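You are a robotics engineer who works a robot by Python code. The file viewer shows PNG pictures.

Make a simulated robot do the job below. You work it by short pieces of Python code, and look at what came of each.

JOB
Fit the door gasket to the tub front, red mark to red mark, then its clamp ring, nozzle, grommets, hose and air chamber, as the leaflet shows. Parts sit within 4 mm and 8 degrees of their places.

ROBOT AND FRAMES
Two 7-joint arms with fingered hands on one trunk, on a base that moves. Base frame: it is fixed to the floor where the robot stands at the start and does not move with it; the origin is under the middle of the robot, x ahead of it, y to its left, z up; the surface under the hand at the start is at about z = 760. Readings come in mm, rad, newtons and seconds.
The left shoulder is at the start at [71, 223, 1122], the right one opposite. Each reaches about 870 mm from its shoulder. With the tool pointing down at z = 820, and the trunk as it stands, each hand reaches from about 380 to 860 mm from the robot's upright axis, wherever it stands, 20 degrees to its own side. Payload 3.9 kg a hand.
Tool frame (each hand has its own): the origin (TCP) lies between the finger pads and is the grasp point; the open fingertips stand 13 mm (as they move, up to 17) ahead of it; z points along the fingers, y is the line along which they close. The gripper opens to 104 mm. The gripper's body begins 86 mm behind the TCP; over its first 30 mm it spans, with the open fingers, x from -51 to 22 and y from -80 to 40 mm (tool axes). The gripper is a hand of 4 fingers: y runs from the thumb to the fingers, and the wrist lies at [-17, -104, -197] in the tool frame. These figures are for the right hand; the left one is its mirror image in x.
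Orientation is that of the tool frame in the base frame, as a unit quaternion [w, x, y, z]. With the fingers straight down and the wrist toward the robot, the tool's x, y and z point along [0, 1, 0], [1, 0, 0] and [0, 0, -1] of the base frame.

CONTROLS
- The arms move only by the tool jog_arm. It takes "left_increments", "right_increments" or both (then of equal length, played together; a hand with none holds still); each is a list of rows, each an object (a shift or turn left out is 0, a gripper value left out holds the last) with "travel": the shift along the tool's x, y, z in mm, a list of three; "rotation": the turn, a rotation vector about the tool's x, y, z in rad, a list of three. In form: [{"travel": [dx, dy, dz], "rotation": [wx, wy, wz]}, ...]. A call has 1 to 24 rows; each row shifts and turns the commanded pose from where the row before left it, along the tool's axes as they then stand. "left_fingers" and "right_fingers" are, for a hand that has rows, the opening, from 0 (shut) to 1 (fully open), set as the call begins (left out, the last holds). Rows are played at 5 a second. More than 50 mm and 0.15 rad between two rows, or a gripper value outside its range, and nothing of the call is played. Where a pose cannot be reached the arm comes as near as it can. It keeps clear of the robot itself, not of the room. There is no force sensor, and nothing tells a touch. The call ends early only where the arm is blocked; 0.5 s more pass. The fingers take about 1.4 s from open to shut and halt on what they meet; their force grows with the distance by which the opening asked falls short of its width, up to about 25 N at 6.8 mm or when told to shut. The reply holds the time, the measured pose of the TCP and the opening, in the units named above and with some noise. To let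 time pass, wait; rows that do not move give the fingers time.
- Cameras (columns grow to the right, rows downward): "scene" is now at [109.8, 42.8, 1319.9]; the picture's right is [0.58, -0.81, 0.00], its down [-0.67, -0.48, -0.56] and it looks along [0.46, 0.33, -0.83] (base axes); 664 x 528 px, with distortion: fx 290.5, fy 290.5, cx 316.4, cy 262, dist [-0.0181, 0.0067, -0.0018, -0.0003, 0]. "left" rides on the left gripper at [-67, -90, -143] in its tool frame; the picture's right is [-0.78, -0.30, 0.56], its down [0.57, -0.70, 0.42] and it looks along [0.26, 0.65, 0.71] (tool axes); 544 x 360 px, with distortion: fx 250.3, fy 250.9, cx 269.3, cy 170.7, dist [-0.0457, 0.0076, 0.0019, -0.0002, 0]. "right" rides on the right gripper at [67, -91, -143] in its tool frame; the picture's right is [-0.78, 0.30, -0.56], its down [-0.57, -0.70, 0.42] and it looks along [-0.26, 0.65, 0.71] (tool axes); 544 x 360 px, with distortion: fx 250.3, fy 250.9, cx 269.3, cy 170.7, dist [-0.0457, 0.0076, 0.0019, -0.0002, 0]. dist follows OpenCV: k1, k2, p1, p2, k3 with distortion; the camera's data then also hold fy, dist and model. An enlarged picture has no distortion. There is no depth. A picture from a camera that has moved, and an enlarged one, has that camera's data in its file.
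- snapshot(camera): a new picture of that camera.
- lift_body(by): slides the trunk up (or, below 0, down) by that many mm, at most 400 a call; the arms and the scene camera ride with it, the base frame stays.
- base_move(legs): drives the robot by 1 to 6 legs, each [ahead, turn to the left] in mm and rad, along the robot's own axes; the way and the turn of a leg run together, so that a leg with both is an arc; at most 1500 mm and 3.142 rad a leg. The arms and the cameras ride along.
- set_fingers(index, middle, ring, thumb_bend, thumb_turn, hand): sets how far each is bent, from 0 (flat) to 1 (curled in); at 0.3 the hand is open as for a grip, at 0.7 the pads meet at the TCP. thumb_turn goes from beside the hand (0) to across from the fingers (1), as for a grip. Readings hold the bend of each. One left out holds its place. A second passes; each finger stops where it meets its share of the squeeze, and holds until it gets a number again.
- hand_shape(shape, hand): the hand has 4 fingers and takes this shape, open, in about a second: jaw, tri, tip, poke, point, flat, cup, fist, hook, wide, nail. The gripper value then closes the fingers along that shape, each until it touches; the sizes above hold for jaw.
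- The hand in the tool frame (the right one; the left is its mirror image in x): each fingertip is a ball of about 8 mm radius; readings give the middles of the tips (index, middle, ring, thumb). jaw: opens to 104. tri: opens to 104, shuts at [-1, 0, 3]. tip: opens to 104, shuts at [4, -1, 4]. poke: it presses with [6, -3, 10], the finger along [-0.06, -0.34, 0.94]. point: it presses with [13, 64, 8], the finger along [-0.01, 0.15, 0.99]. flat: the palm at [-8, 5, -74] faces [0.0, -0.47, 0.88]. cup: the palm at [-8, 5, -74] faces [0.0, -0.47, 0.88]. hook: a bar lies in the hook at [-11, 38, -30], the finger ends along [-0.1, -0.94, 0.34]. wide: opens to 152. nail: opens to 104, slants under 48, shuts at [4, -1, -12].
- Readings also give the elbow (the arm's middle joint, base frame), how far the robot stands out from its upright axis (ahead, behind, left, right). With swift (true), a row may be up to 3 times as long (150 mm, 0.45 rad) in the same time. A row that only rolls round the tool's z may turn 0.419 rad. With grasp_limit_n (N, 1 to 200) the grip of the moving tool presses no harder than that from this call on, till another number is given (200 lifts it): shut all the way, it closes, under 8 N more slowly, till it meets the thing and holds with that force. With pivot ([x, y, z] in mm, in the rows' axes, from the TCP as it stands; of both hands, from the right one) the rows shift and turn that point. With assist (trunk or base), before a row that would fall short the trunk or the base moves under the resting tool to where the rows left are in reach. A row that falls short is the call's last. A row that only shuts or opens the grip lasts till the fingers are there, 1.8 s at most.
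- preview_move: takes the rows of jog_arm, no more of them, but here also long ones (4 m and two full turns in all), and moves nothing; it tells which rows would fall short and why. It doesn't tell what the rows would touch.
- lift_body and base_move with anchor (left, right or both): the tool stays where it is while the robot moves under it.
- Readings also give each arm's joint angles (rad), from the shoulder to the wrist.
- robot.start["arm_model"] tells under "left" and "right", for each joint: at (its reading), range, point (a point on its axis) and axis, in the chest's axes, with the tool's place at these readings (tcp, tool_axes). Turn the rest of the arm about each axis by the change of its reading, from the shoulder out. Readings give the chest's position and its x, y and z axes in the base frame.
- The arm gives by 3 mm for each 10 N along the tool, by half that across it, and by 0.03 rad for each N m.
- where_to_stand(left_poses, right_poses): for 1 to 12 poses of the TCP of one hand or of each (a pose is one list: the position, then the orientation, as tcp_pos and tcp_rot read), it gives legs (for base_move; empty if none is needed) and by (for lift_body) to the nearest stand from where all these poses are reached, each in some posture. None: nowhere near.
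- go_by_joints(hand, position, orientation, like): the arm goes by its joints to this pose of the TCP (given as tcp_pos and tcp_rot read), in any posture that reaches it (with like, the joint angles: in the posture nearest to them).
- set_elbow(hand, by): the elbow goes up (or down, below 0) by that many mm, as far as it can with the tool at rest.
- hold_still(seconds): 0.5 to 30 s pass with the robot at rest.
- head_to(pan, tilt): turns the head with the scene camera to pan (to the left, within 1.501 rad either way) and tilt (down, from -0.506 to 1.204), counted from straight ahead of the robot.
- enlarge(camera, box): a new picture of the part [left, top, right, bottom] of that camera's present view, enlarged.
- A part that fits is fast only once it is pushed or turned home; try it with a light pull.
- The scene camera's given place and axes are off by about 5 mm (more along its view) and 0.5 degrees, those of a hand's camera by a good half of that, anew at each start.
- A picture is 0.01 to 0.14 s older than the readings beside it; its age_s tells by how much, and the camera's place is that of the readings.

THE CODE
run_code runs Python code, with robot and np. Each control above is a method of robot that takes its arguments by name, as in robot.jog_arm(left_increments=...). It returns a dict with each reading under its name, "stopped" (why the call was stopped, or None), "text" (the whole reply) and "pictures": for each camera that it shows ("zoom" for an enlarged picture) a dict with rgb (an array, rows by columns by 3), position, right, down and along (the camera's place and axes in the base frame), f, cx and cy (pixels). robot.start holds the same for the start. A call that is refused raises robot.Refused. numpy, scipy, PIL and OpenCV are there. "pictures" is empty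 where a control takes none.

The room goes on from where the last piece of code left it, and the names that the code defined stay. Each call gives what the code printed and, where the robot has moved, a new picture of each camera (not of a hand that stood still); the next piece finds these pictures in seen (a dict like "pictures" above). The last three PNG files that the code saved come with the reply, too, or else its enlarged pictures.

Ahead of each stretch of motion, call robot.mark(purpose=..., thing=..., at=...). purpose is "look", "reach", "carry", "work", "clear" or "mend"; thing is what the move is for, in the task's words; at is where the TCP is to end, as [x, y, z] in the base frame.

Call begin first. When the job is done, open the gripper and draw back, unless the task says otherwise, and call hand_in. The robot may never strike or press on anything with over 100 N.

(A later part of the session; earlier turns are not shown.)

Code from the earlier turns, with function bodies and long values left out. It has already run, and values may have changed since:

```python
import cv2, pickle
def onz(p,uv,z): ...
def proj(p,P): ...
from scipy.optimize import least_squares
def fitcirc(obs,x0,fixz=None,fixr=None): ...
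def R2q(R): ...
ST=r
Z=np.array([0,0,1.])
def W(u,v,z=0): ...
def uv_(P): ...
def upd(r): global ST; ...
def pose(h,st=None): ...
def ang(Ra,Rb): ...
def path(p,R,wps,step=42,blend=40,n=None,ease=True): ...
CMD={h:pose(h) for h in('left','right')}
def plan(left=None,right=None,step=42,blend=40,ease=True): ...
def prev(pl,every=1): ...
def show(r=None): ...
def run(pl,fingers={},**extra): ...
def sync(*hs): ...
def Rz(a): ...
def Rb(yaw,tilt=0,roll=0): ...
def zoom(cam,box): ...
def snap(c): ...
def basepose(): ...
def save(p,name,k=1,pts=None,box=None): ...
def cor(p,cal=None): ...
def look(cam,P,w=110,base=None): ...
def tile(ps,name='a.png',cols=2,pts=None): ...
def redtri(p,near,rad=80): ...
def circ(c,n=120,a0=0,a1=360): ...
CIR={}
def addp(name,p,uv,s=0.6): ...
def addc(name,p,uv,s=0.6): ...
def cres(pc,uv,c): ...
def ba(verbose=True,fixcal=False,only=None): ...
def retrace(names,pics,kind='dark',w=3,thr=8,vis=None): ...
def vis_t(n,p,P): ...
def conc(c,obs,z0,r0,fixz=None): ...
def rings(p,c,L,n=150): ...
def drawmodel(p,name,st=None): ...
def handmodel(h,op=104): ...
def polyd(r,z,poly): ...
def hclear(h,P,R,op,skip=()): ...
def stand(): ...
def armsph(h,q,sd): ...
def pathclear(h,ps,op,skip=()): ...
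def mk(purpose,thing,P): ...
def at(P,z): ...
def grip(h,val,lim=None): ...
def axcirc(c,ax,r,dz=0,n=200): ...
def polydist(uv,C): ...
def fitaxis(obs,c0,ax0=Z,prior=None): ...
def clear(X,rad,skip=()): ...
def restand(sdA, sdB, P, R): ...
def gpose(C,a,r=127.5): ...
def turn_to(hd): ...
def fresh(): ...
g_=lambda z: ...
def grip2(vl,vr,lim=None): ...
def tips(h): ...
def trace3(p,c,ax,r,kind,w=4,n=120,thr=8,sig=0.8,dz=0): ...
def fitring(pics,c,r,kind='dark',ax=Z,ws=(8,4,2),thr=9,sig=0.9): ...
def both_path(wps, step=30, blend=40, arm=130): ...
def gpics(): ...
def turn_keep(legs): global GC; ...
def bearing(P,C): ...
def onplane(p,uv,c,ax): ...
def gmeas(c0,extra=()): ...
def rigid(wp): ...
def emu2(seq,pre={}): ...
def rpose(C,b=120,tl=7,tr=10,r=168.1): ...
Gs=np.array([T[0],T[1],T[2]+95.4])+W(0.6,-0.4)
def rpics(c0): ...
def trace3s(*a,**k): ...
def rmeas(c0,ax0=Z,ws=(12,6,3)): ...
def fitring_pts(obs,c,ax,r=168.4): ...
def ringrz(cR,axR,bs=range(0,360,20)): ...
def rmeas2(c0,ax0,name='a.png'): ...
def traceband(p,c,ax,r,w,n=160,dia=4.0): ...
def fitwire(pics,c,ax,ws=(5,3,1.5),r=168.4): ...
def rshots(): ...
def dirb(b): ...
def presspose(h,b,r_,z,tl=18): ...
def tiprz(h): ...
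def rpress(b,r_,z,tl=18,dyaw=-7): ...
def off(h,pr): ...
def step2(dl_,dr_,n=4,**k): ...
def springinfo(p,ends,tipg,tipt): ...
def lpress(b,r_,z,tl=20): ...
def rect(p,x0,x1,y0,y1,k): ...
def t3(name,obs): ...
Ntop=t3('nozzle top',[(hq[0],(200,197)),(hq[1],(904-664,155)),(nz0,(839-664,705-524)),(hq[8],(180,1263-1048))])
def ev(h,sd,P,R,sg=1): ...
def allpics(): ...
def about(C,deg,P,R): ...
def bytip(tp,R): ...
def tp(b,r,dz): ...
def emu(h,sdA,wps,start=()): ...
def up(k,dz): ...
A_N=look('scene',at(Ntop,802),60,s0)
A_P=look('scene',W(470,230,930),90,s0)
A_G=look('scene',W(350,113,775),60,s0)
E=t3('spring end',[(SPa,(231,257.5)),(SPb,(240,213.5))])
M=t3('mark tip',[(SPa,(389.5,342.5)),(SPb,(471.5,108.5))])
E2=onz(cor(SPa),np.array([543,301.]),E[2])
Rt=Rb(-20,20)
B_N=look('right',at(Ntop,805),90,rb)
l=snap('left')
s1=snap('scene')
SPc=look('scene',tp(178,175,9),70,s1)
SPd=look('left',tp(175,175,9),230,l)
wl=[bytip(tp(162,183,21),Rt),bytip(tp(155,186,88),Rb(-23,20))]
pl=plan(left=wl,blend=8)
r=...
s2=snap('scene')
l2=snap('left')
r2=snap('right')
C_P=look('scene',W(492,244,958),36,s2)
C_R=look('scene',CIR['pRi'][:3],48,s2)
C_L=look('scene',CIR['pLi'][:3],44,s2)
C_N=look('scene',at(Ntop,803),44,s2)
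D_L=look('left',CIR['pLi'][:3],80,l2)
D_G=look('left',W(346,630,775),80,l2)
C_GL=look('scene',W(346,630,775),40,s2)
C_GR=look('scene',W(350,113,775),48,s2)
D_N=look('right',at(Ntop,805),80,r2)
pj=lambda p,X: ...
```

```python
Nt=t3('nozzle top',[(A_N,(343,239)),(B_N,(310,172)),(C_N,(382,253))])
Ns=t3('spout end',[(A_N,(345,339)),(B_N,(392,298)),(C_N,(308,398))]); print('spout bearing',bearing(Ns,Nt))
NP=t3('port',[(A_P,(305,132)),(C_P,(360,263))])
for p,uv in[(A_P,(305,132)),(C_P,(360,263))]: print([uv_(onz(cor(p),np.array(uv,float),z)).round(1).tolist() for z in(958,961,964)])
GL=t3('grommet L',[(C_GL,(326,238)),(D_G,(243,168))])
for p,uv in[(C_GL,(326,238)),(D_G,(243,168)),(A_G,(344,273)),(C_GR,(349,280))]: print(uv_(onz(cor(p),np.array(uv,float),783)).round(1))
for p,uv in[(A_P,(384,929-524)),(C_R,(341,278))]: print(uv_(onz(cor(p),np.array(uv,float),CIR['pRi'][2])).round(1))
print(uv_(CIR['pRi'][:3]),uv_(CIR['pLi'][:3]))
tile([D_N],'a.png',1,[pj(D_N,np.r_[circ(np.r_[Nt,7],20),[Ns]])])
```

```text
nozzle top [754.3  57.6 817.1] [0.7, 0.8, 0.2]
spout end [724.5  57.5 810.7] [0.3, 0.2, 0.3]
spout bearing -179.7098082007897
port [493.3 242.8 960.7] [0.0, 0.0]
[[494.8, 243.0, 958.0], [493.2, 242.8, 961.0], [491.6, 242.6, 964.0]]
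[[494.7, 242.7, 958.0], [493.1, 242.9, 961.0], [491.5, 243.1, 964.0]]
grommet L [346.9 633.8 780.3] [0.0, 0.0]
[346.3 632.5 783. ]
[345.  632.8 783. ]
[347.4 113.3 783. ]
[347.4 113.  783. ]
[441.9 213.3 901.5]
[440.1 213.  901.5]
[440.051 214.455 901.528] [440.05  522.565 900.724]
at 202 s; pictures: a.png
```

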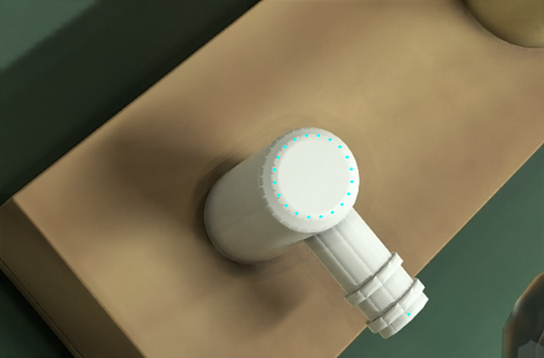

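```python
N0=W(755.0,57.5,816)
RN=Rb(-70)
mk('reach','nozzle',at(N0,808.5))
r=upd(robot.hand_shape(shape='tri',hand='right'))
wr=[(at(N0,900),RN),(at(N0,845),RN)]
pl={'right':path(*CMD['right'],wr,n=6,blend=20)}
r=run(pl,{'right':0.36}); show(); print(ST['right_fingertips'])
r3=snap('right'); E_N=look('right',at(N0,815),170,r3); s3=snap('scene'); E_S=look('scene',at(N0,830),90,s3)
tile([E_N,E_S],'a.png',2,[pj(E_N,np.r_[circ(np.r_[N0,7],20),tips('right')]),pj(E_S,np.r_[circ(np.r_[N0,7],20),tips('right')])])
```

```text
left uv [258.9 611.9 986.8] err [ 0.1 -0.1  0. ] 0.0 w 100.8 q [1.457, 1.693, -2.349, 2.513, 2.496, 0.707, -1.052] elb [ -73.  699. 1427.]
right uv [752.8  57.8 845.9] err [-2.2 -0.2  0.9] 0.0 w 34.0 q [1.168, 1.065, -2.059, 1.091, -1.775, 1.042, -0.796] elb [ 549.   17. 1318.]
base [28.4, 213.8, 0.823] chest [25.2, 211.6, 1352.7] out [591.0, 235.0, 572.0, 562.0] t 204.8 stopped None
[[8.4, 24.2, 4.2], [-10.8, 24.9, 4.5], [-29.7, -6.0, -55.1], [0.2, -24.4, 3.0]]
at 205 s; pictures: scene, right, a.png
```

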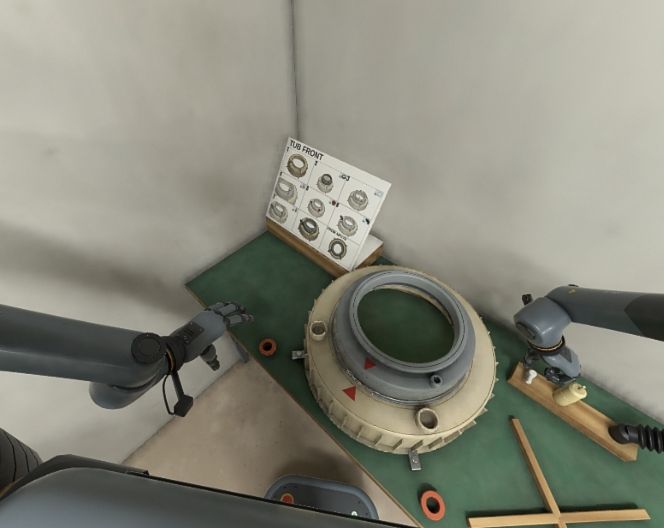

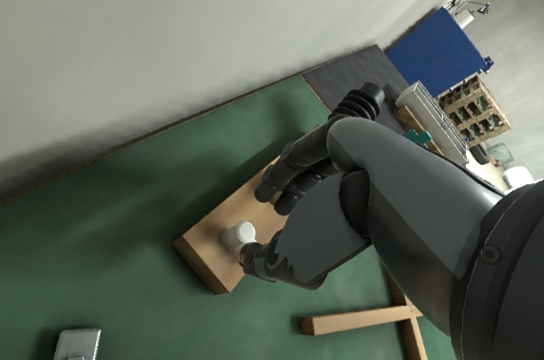

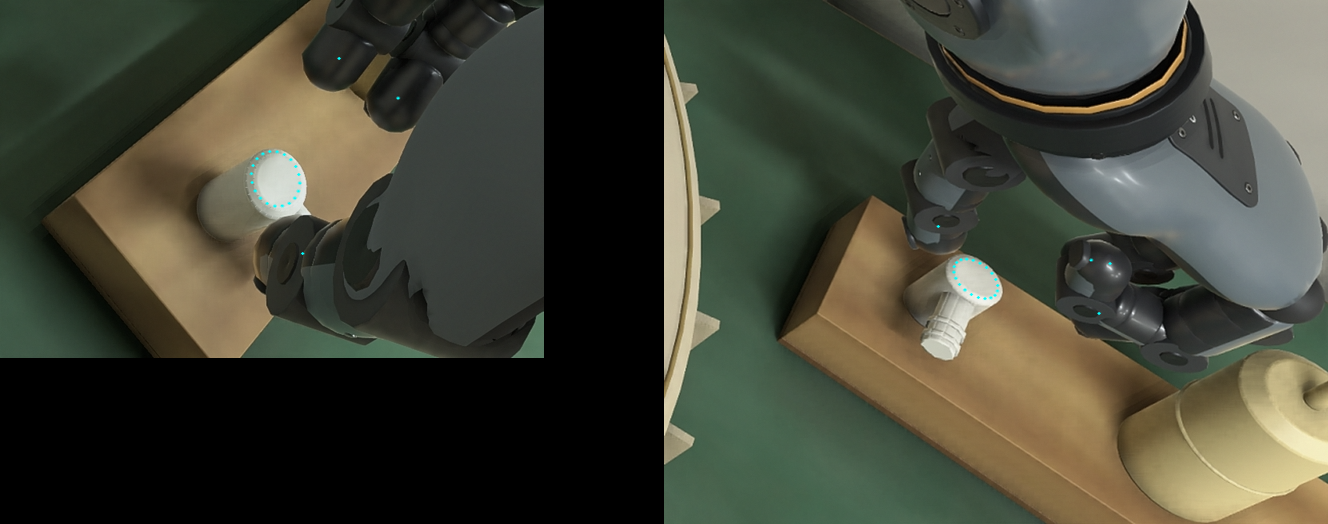

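```python
def off(h):
    P,R=pose(h); return P-CMD[h][0]
def aim(h,P,R,o=None):
    o=off(h) if o is None else o
    return (P-o,R)
N0=W(754.9,57.3,816)
tgt=at(N0,808.5)-RN@np.array([-1.2,1.0,0])
pl={'right':path(*CMD['right'],[aim('right',tgt,RN)],n=3)}
r=run(pl); show(); print('tcp-tgt',(pose('right')[0]-tgt).round(1))
if np.abs(pose('right')[0]-tgt).max()<2.2:
    r=grip('right',0,18); show(); print(ST['right_fingertips'])
r3=snap('right'); E_N2=look('right',at(N0,805),150,r3); s3=snap('scene'); E_S2=look('scene',at(N0,815),70,s3)
tile([E_N2,E_S2],'a.png',2,[pj(E_N2,np.r_[circ(np.r_[N0,7],20),tips('right')]),pj(E_S2,np.r_[circ(np.r_[N0,7],20),tips('right'),[Ns]])])
```

```text
left uv [258.9 611.9 986.8] err [ 0.1 -0.1  0. ] 0.0 w 100.8 q [1.457, 1.693, -2.349, 2.513, 2.496, 0.707, -1.052] elb [ -73.  699. 1427.]
right uv [756.4  59.3 807.5] err [-1.6  0.6 -0.1] 0.003 w 36.7 q [1.07, 0.949, -2.03, 0.911, -1.745, 0.997, -0.838] elb [ 546.   34. 1282.]
base [28.4, 213.8, 0.823] chest [25.3, 211.7, 1352.7] out [596.0, 235.0, 572.0, 564.0] t 205.8 stopped None
tcp-tgt [ 0.6  0.8 -1. ]
left uv [259.  611.8 986.7] err [ 0.2 -0.2 -0.1] 0.0 w 100.8 q [1.457, 1.693, -2.349, 2.513, 2.496, 0.707, -1.052] elb [ -73.  699. 1427.]
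right uv [756.4  59.2 807.7] err [-1.6  0.5  0.1] 0.0 w 9.1 q [1.07, 0.951, -2.032, 0.915, -1.747, 0.997, -0.834] elb [ 547.   34. 1284.]
base [28.4, 213.8, 0.823] chest [25.4, 211.7, 1352.7] out [596.0, 235.0, 572.0, 554.0] t 207.3 stopped None
[[8.7, 10.1, 4.0], [-10.9, 13.2, 4.2], [-30.5, -7.4, -54.3], [0.1, -13.7, 2.2]]
at 207 s; pictures: scene, right, a.png
```

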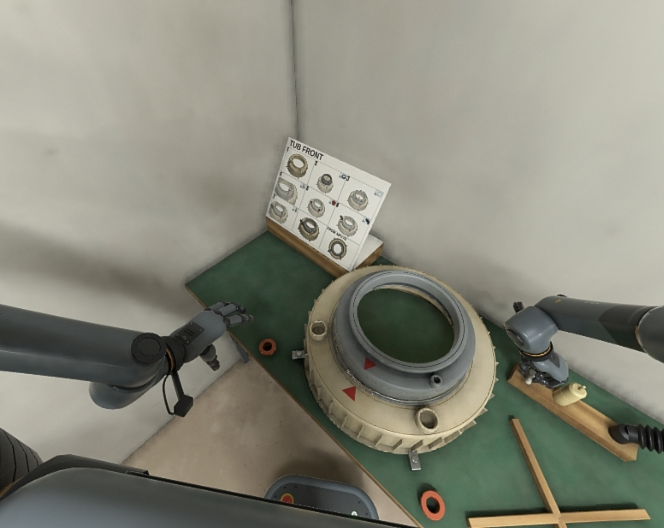

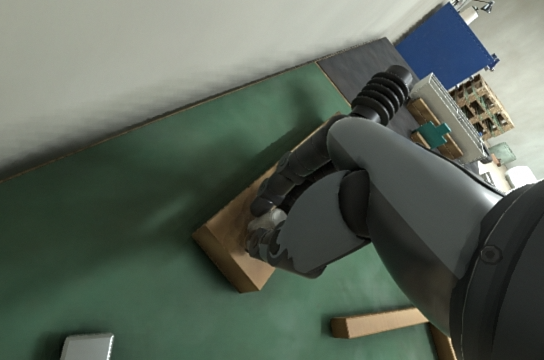

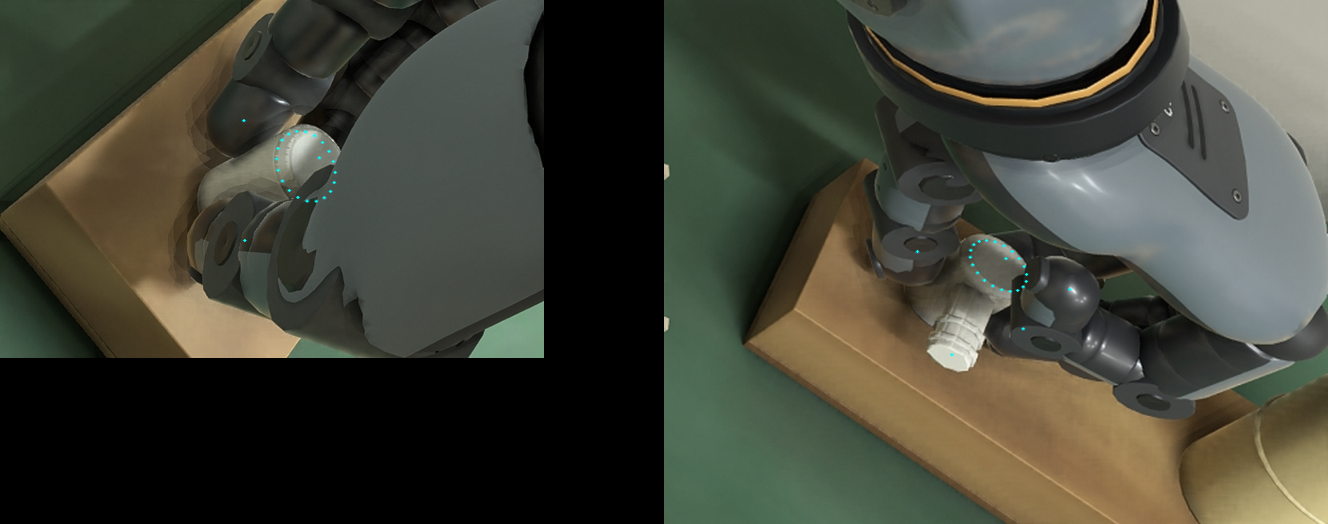

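```python
def chain(h,*segs):
    # segs: (waypoints, dict(step/n/blend/ease)); returns one list of poses
    P,R=CMD[h]; out=[]
    for wps,kw in segs:
        ps=path(P,R,wps,**kw); out+=ps; P,R=ps[-1]
    return out
Pg,Rg=pose('right'); nz_tool=Rg.T@(at(N0,786)-Pg); print('body foot in tool',nz_tool.round(1))
RNP=Rz(55.2)@CMD['right'][1]
P0,R0=CMD['right']
o=off('right')
hov=at(NP,NP[2]+27)-RNP@nz_tool
ps=chain('right',([(P0+Z*8,R0),(P0+Z*20,R0)],dict(n=2,blend=0,ease=False)),
  ([(P0+Z*100,R0),(W(690,85,1000),Rb(-60)),(W(560,195,1035),Rb(-25)),(hov+Z*12-o,RNP),(hov-o,RNP)],dict(step=42,blend=30)))
pl={'right':ps}; print(len(ps),prev(pl).split('\n')[0],min(hclear('right',P,R,20) for P,R in ps))
mk('carry','nozzle',at(hov,hov[2]-27))
r=run(pl); show(); print(ST['right_fingertips'])
P,R=pose('right'); foot=P+R@nz_tool
r4=snap('right'); s4=snap('scene'); F_R=look('right',foot-Z*8,150,r4); F_S=look('scene',foot-Z*4,70,s4)
def nzpts(foot,R): return np.r_[circ(np.r_[foot,9],24),circ(np.r_[foot+Z*30,7],16),circ(np.r_[NP,6.2],20)]
tile([F_R,F_S],'a.png',2,[pj(F_R,nzpts(foot,R)),pj(F_S,nzpts(foot,R))])
```

```text
body foot in tool [-2.   1.2 21.7]
15 every row is in reach 26.16963524248162
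left uv [259.  611.6 987. ] err [ 0.3 -0.4  0.2] 0.0 w 100.8 q [1.459, 1.693, -2.349, 2.515, 2.496, 0.705, -1.052] elb [ -78.  700. 1428.]
right uv [ 491.4  244.  1007.8] err [-2.6 -0.9 -1.5] 0.003 w 9.2 q [1.637, 1.073, -2.016, 2.318, -2.222, 1.477, -0.562] elb [ 555.   58. 1428.]
base [28.3, 213.8, 0.823] chest [25.6, 211.3, 1352.5] out [461.0, 235.0, 572.0, 468.0] t 210.8 stopped None
[[7.8, 9.7, 3.2], [-10.9, 13.2, 4.2], [-30.0, -4.1, -64.0], [-0.5, -12.7, 2.5]]
at 211 s; pictures: scene, right, a.png
```

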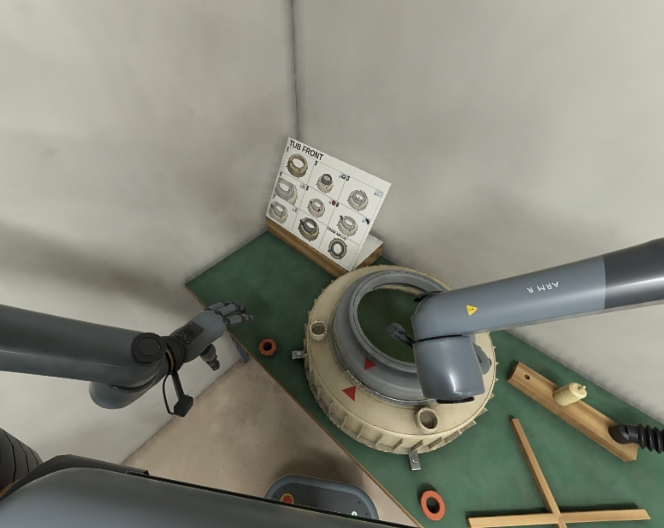

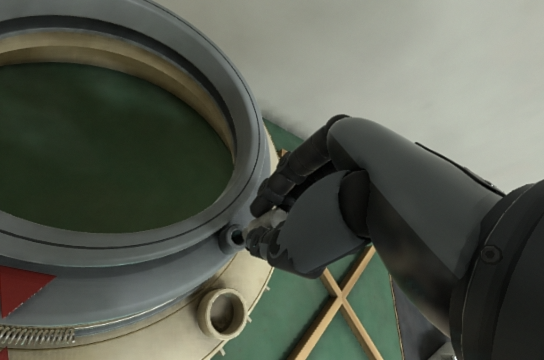

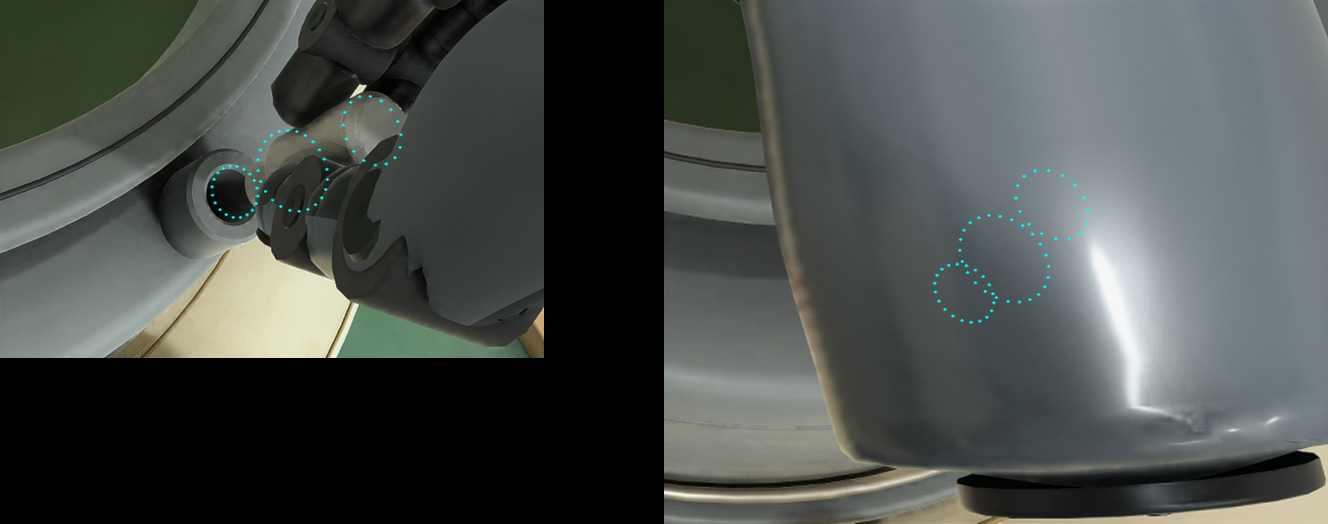

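```python
F_R2=zoom('right',[215,190,305,250]); l4=snap('left'); print(pj(l4,foot))
save(F_R2,'a.png',2,pj(F_R2,np.r_[nzpts(foot,R),circ(np.r_[foot-Z*14,6],24)]))
save(l4,'b.png',2,pj(l4,nzpts(foot,R)))
```

```text
[ 631.853 -159.219]
at 211 s; pictures: a.png, b.png
```

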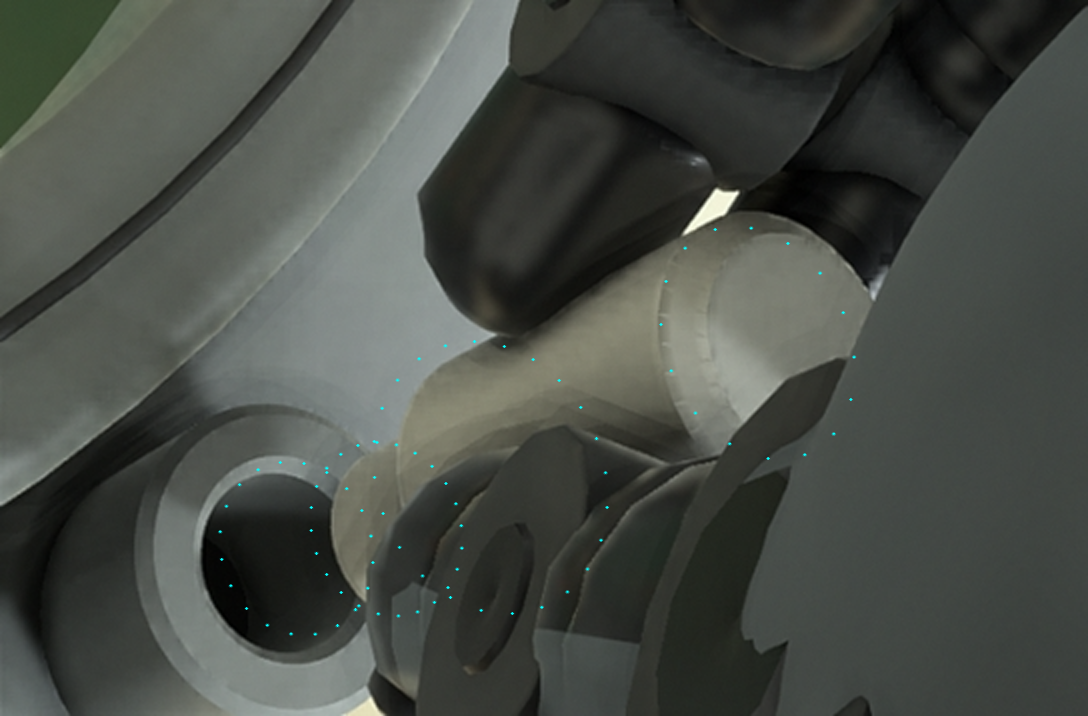

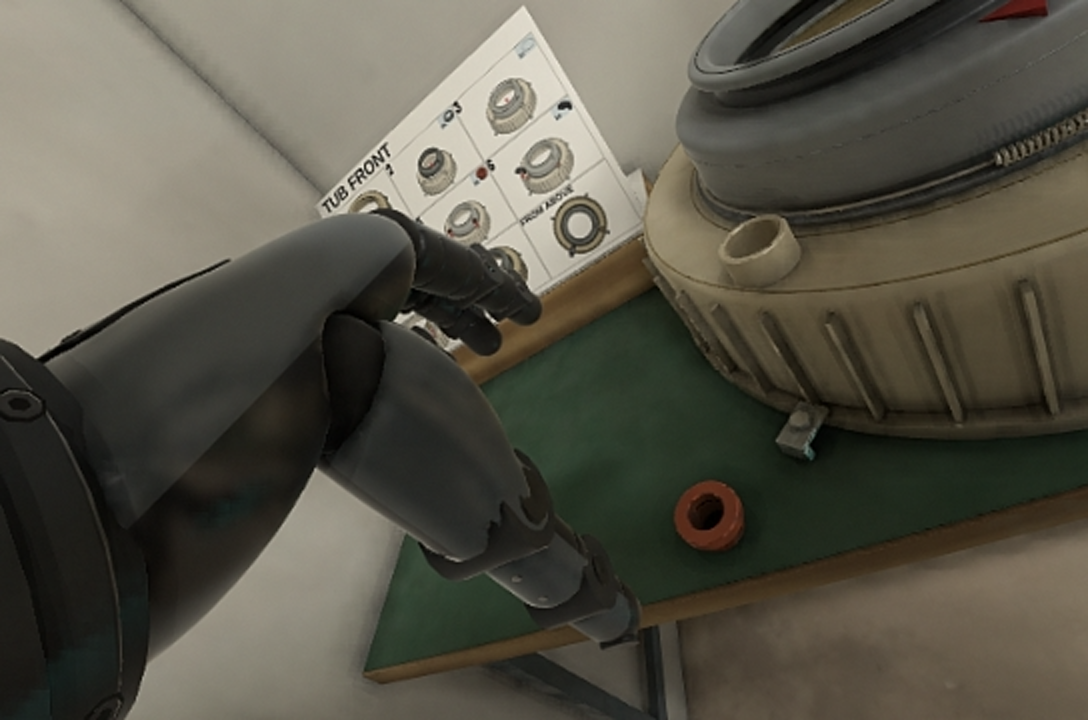

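```python
def crop(p,c,w,h,k,pts=None):
    x0=int(c[0]-w/2); y0=int(c[1]-h/2); im=np.zeros((h,w,3),np.uint8); src=p['rgb']
    xa,ya=max(x0,0),max(y0,0); xb,yb=min(x0+w,src.shape[1]),min(y0+h,src.shape[0]); im[ya-y0:yb-y0,xa-x0:xb-x0]=src[ya:yb,xa:xb]
    im=np.ascontiguousarray(cv2.resize(im,None,fx=k,fy=k,interpolation=cv2.INTER_CUBIC))
    if pts is not None:
        for q in np.array(pts).reshape(-1,2):
            cc=(q-[x0,y0]+0.5)*k-0.5
            if np.isfinite(cc).all() and np.abs(cc).max()<5000: cv2.circle(im,(int(cc[0]*16),int(cc[1]*16)),18,(255,0,0),-1,cv2.LINE_AA,4)
    return {'rgb':im}
def nzm(f,rb=8.5,H=30): return np.r_[circ(np.r_[f,rb],24),circ(np.r_[f+Z*(H-2),rb],24),circ(np.r_[f+Z*H,rb-2],24)]
f0=at(N0,786)
ims=[]
for p,f in[(A_N,f0),(C_N,f0),(E_S,f0),(B_N,f0),(E_N,f0),(E_N2,f0)]:
    c=pj(p,f+Z*15); d=(f-cor(p)['position'])@cor(p)['along']; w=int(48*p['f']/d); k=440/w
    ims.append(crop(p,c,w,w,k,pj(p,nzm(f))))
tile(ims,'a.png',3)
```

```text
at 211 s; pictures: a.png
```

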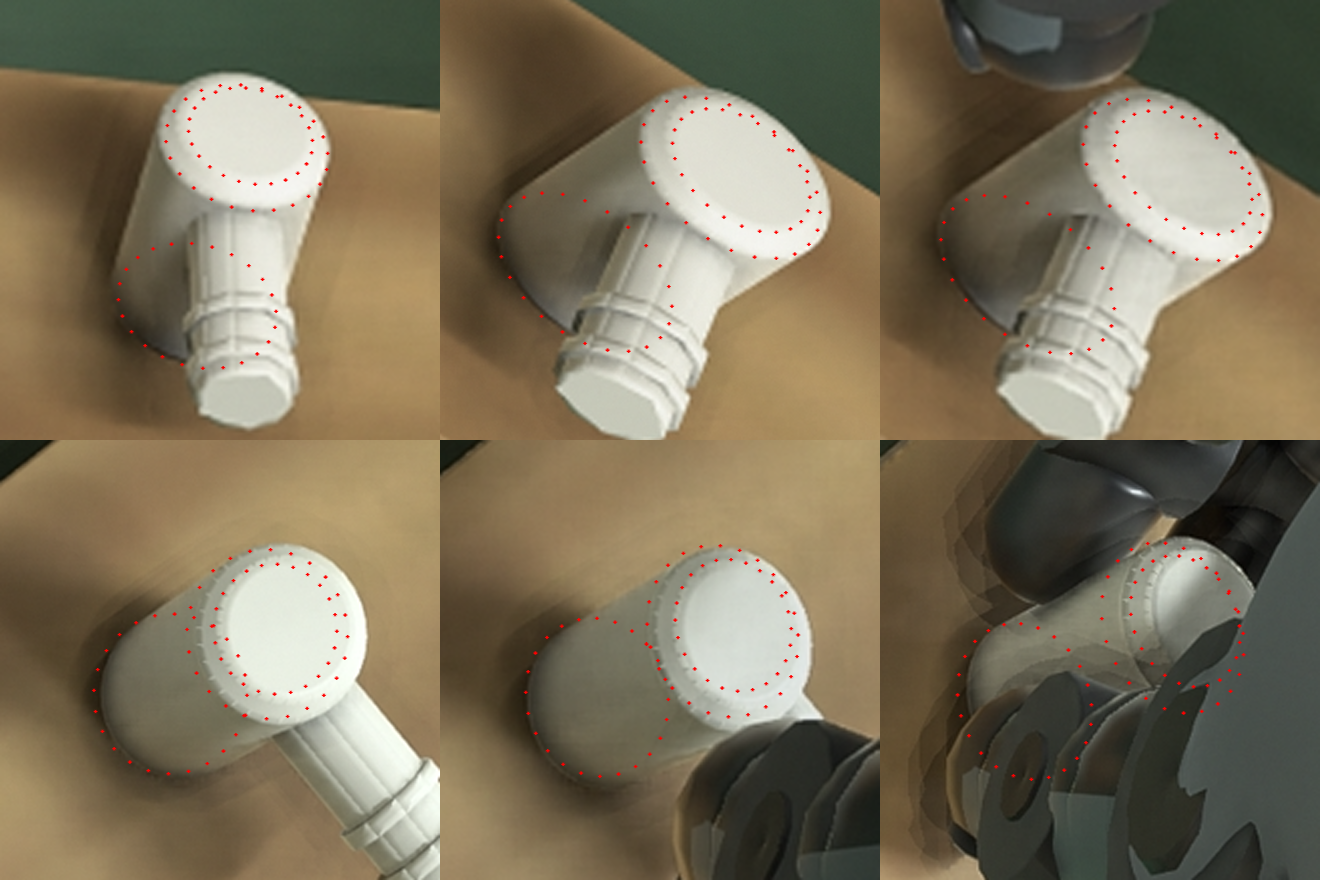

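```python
h2=lambda a:(np.array(a,float)+0.5)/2-0.5
topL=h2([(685,235),(667,270),(659,310),(660,350),(670,400),(690,440)]); footL=h2([(470,348),(435,372),(410,405),(399,445),(400,490)])
topS=h2([(720,215),(745,212),(790,218),(830,245),(865,290)]); pegL=h2([(385,445),(352,463),(335,495),(332,530),(343,570),(360,595)])
pc=cor(F_R2); P,R=pose('right')
def res(x):
    c=foot+np.array([x[0],x[1],0]); ax=np.array([x[2],x[3],1.])
    o=[polydist(footL,proj(pc,axcirc(c,ax,x[4],0.5))),polydist(topL,proj(pc,axcirc(c,ax,x[4],28))),polydist(topS,proj(pc,axcirc(c,ax,x[4]-0.5,29.3))),polydist(pegL,proj(pc,axcirc(c,ax,x[5],-x[6]))),[2*(x[5]-5.8),2*(x[4]-9)]]
    return np.concatenate(o)
s=least_squares(res,[0,0,0,0,9,5.8,14],x_scale=[1,1,.03,.03,1,1,1]); x=s.x; print(x.round(3),np.abs(s.fun).mean())
c=foot+np.array([x[0],x[1],0]); ax=np.array([x[2],x[3],1.]); ax/=np.linalg.norm(ax); pegb=c-ax*x[6]
print('foot tool',(R.T@(c-P)).round(1),'peg tool',(R.T@(pegb-P)).round(1),'tilt',np.degrees(np.arccos(ax[2])).round(1),'peg bench',uv_(pegb).round(1))
hole=h2([(203,540),(212,505),(240,480),(280,473),(320,484),(360,610),(335,640),(295,651),(250,640),(215,600)])
outer=h2([(152,530),(170,470),(215,425),(270,416),(320,424),(160,610),(200,675),(260,706),(320,706)])
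for z in(958,960.7,963):
    print(z,uv_(fitcirc([(pc,hole)],np.r_[NP,6.2],fixz=z-1)[0][:3]).round(1),fitcirc([(pc,hole)],np.r_[NP,6.2],fixz=z-1)[0][3].round(2),uv_(fitcirc([(pc,outer)],np.r_[NP,9.5],fixz=z)[0][:3]).round(1),fitcirc([(pc,outer)],np.r_[NP,9.5],fixz=z)[0][3].round(2))
cc=fitcirc([(pc,outer)],np.r_[NP,9.5],fixz=960.7)[0]
t3('port',[(A_P,(305,132)),(C_P,(360,263)),(F_R2,proj(pc,cc[:3]))])
```

```text
[ 0.1   -1.28   0.036 -0.04   8.953  6.054 12.375] 0.851866725780198
foot tool [-3.3  1.4 21.7] peg tool [-2.8  0.9 34.1] tilt 3.1 peg bench [491.6 241.  973.7]
958 [493.5 241.8 957. ] 6.67 [493.2 242.5 958. ] 10.71
960.7 [492.5 243.1 959.7] 6.57 [492.2 243.7 960.7] 10.56
963 [491.6 244.2 962. ] 6.49 [491.3 244.8 963. ] 10.43
port [493.3 243.  959.9] [0.4, 0.4, 0.8]
at 211 s; pictures: none, as the robot has not moved
```

```python
NP=W(492.8,243.2,960.2); peg_t=np.array([-3.0,1.0,34.1])
P,R=pose('right'); d=NP-(P+R@peg_t); print(d.round(1))
P0,R0=CMD['right']; dxy=at(d,0)
ps=[(P0+dxy*0.8+Z*d[2]*0.35,R0),(P0+dxy+Z*d[2]*0.7,R0),(P0+dxy+Z*(d[2]+1),R0),(P0+dxy+Z*(d[2]-2),R0),(P0+dxy+Z*(d[2]-5),R0)]
o0=off('right'); r=run({'right':ps}); show(); print(ST['right_fingertips'],'d err',(off('right')-o0).round(1))
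P,R=pose('right'); print('peg-port',uv_(P+R@peg_t-NP).round(1))
F3=zoom('right',[215,190,305,250]); save(F3,'a.png',2,pj(F3,circ(np.r_[NP,10.5],40)))
```

```text
[  0.6   2.6 -13.5]
left uv [257.1 611.  987.2] err [-1.4 -1.4  0.4] 0.002 w 100.8 q [1.457, 1.691, -2.349, 2.513, 2.496, 0.707, -1.051] elb [ -73.  702. 1425.]
right uv [494.2 247.1 993.1] err [-1.1  0.2  2.3] 0.004 w 9.4 q [1.6, 1.037, -2.023, 2.272, -2.248, 1.464, -0.552] elb [ 556.   63. 1418.]
base [28.3, 213.8, 0.823] chest [23.9, 210.9, 1351.7] out [460.0, 235.0, 573.0, 462.0] t 212.3 stopped None
[[7.8, 9.7, 3.2], [-11.4, 12.2, 4.6], [-30.0, -4.1, -64.0], [-0.5, -12.7, 2.5]] d err [1.5 1.  3.8]
peg-port [ 1.7  0.7 -1.2]
at 212 s; pictures: scene, right, a.png
```

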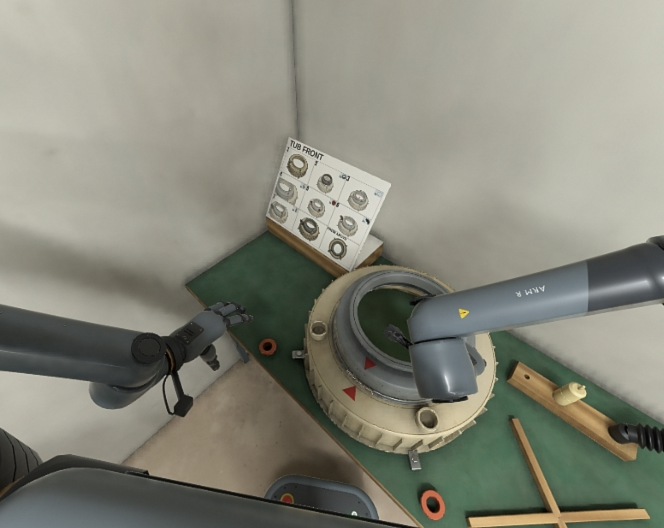

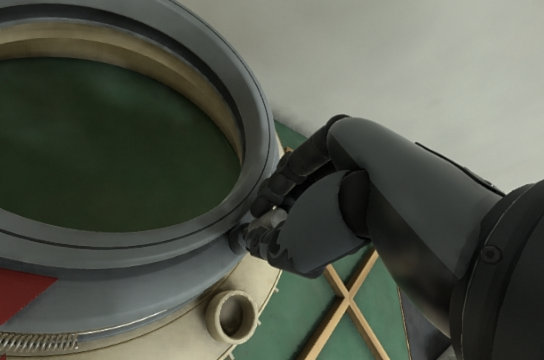

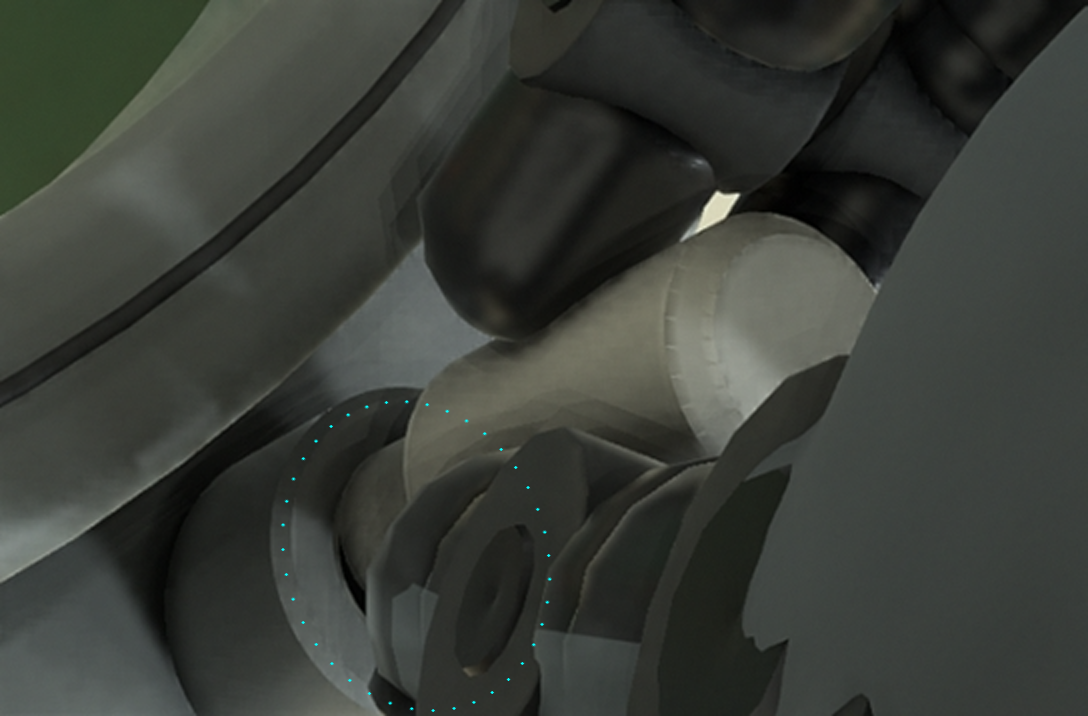

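```python
P0,R0=CMD['right']; dxy=W(-1.6,-0.4)
ps=[(P0+dxy*0.3+Z*2.5,R0),(P0+dxy+Z*2.5,R0),(P0+dxy+Z*0.5,R0),(P0+dxy-Z*1.5,R0)]
r=run({'right':ps}); show(); print(ST['right_fingertips'],'d err',(off('right')-o0).round(1))
P,R=pose('right'); print('peg-port',uv_(P+R@peg_t-NP).round(1))
F3=zoom('right',[215,190,305,250]); save(F3,'a.png',2,pj(F3,circ(np.r_[NP,10.5],40)))
```

```text
left uv [258.8 610.8 987.2] err [ 0.3 -1.2  0.4] 0.0 w 100.8 q [1.459, 1.693, -2.349, 2.515, 2.496, 0.705, -1.052] elb [ -76.  700. 1426.]
right uv [493.6 246.8 989.6] err [-0.2  0.5  0.3] 0.0 w 8.3 q [1.593, 1.03, -2.025, 2.269, -2.257, 1.464, -0.545] elb [ 557.   66. 1415.]
base [28.4, 213.8, 0.823] chest [25.9, 211.8, 1351.3] out [461.0, 235.0, 572.0, 462.0] t 213.6 stopped None
[[7.9, 8.8, 4.1], [-10.8, 12.5, 2.9], [-30.0, -4.1, -64.0], [-0.5, -12.7, 2.5]] d err [2.4 1.4 1.8]
peg-port [ 1.   0.4 -4.7]
at 214 s; pictures: scene, right, a.png
```

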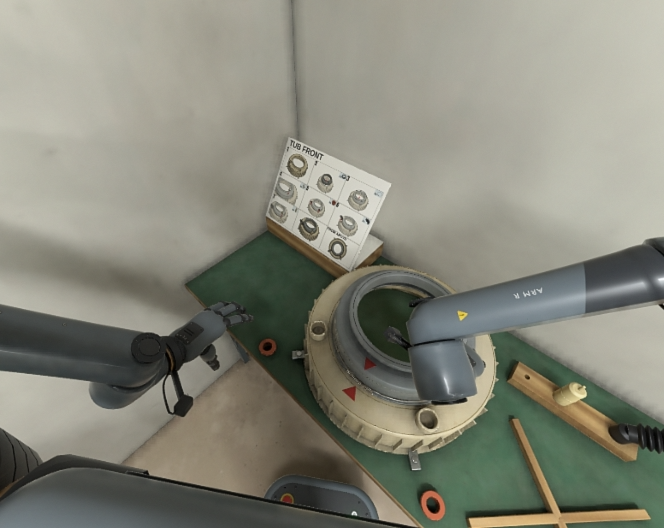

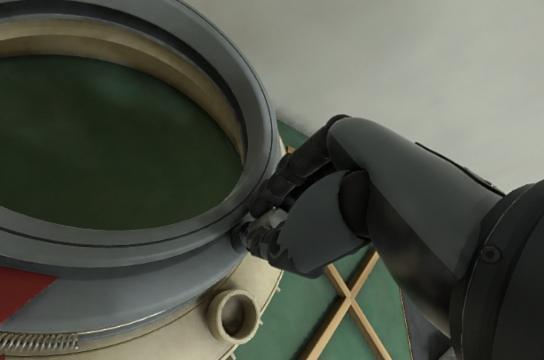

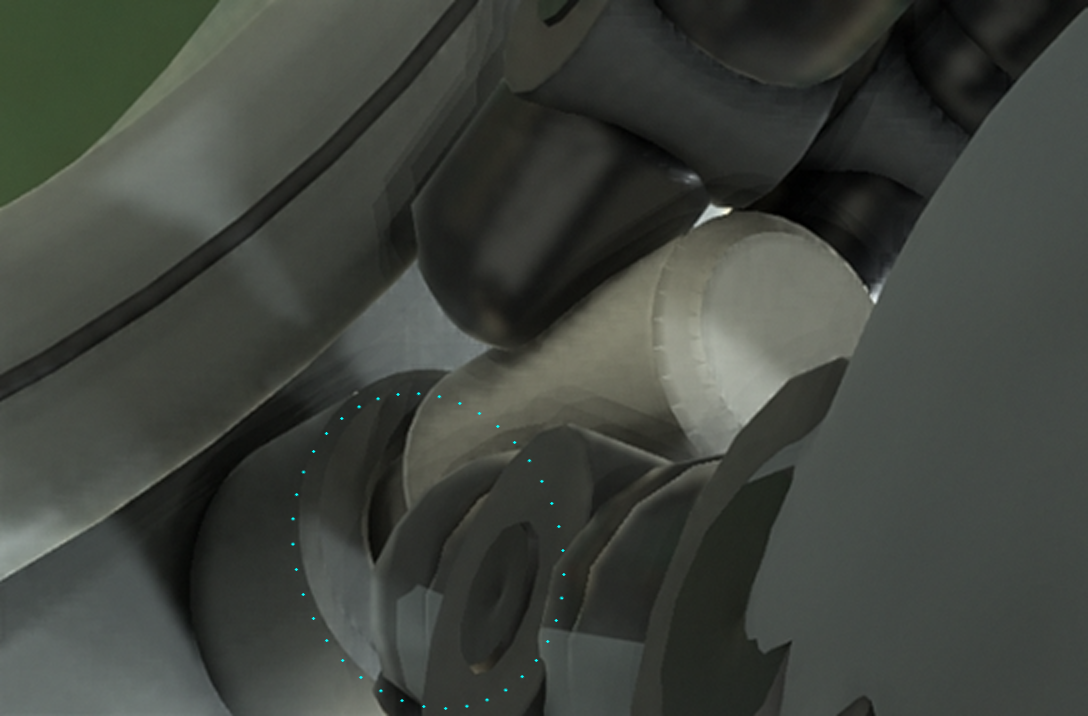

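```python
mk('work','nozzle',pose('right')[0]-Z*8)
def rep(h,tag=''):
    P,R=pose(h); print(tag,'tcp',uv_(P).round(1),'err',uv_(off(h)).round(1),round(ang(R,CMD[h][1]),3),'w',ST[h+'_gripper_width'],np.round(ST[h+'_fingertips'],1).tolist(),ST['stopped'])
r=step2(None,-Z*14,n=5); rep('right')
P,R=pose('right'); print('peg-port',uv_(P+R@peg_t-NP).round(1))
F4=zoom('right',[215,190,305,250]); save(F4,'a.png',2,pj(F4,circ(np.r_[NP,10.5],40)))
```

```text
tcp [493.1 246.6 987.3] err [-0.5  0.3 12. ] 0.028 w 9.1 [[8.0, 9.4, 2.6], [-10.8, 12.5, 2.9], [-30.0, -4.1, -64.0], [0.1, -13.3, 2.0]] None
peg-port [ 1.3  0.5 -7. ]
at 216 s; pictures: scene, a.png
```

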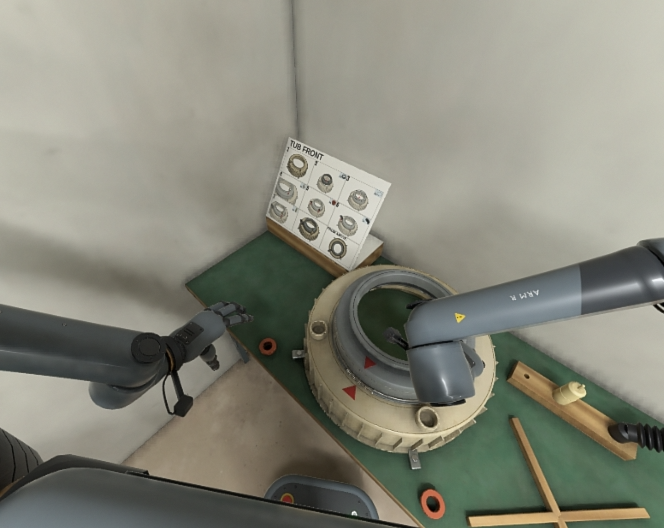

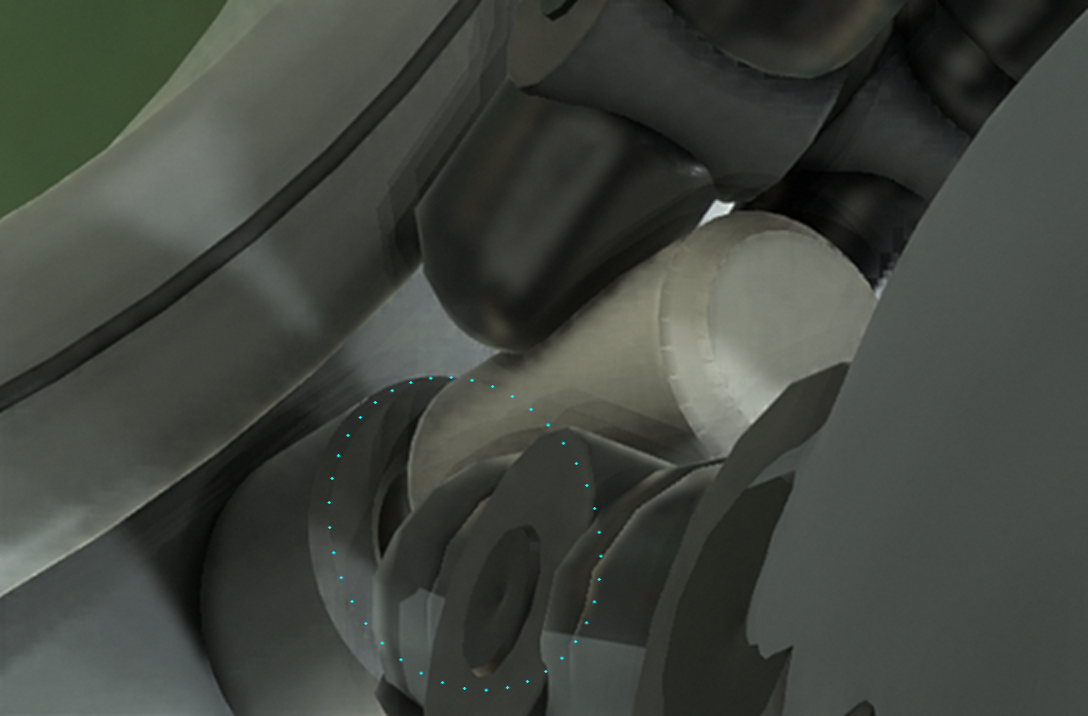

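```python
def nzfit(p,footL,topL,topS,side,hole,outer,portside=None):
    pc=cor(p); P,R=pose('right',p['st']); f0=P+R@np.array([-3.3,1.4,21.7])
    def res(x):
        c=f0+np.array([x[0],x[1],0]); ax=np.array([x[2],x[3],1.])
        return np.concatenate([polydist(h2(footL),proj(pc,axcirc(c,ax,8.95,0.5))),polydist(h2(topL),proj(pc,axcirc(c,ax,8.95,28))),polydist(h2(topS),proj(pc,axcirc(c,ax,8.45,29.3)))])
    s=least_squares(res,[0,0,0,0],x_scale=[1,1,.03,.03]); x=s.x; c=f0+np.array([x[0],x[1],0]); ax=np.array([x[2],x[3],1.])
    print('foot',uv_(c).round(1),'tilt deg (bench u,v)',np.degrees(uv_(ax)[:2]).round(1),'res',np.abs(s.fun).mean().round(2),'hand tilt',np.degrees(uv_(-R[:,2])[:2]).round(1))
    cc=fitcirc([(pc,h2(outer))],np.r_[NP,10.5],fixz=960.2,fixr=10.55)[0]; print('port',uv_(cc[:3]).round(1))
    return c,ax
c,ax=nzfit(F4,[(490,357),(455,378),(428,405),(413,445),(409,485)],[(700,226),(675,255),(662,295),(661,345),(672,395),(692,440)],[(730,213),(760,211),(795,220),(835,248),(870,290)],None,None,[(322,540),(326,480),(350,425),(395,390),(440,381),(335,600),(370,660)])
c3,ax3=nzfit(F3,[(485,352),(450,375),(423,403),(408,445),(404,485)],[(695,228),(668,258),(655,295),(653,340),(664,392),(686,440)],[(725,212),(755,210),(790,218),(830,245),(868,292)],None,None,[(318,540),(322,480),(345,425),(385,387),(430,373),(330,600),(365,660)])
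s5=snap('scene'); zl=zoom('scene',[296,214,322,236]); zl2=zoom('scene',[336,212,362,234]); tile([zl,zl2],'a.png')
```

```text
foot [494.  242.3 965.6] tilt deg (bench u,v) [ 0.9 -1.6] res 1.25 hand tilt [-1.5 -0.5]
port [492.  243.8 960.2]
foot [495.3 241.4 967.9] tilt deg (bench u,v) [ 1.7 -0.7] res 1.28 hand tilt [0. 0.]
port [494.1 241.8 960.2]
at 216 s; pictures: a.png
```

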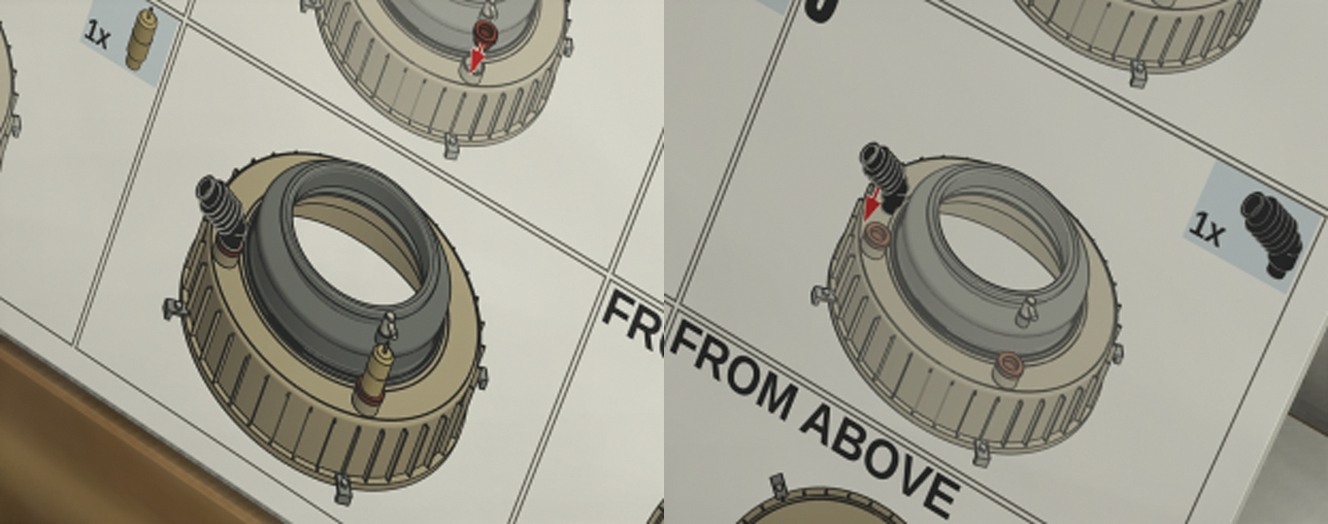

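```python
mk('mend','nozzle',pose('right')[0])
r=step2(None,Z*11.5,n=3); rep('right','unloaded')
F5=zoom('right',[215,190,305,250])
r=grip('right',0.22); rep('right','open')
F6=zoom('right',[215,190,305,250])
save(F5,'a.png',2,pj(F5,circ(np.r_[NP,10.5],40))); save(F6,'b.png',2,pj(F6,circ(np.r_[NP,10.5],40)))
```

```text
unloaded tcp [493.2 246.  988.1] err [-0.5 -0.3  1.3] 0.008 w 8.8 [[8.4, 8.5, 3.7], [-11.4, 13.3, 4.1], [-30.0, -4.1, -64.0], [0.1, -13.3, 2.0]] None
open tcp [490.5 246.9 989. ] err [-3.1  0.6  2.2] 0.005 w 25.3 [[8.9, 21.9, 3.3], [-10.8, 18.5, 4.0], [-30.4, -6.6, -54.3], [-0.4, -21.1, 2.9]] None
at 218 s; pictures: scene, right, a.png, b.png
```

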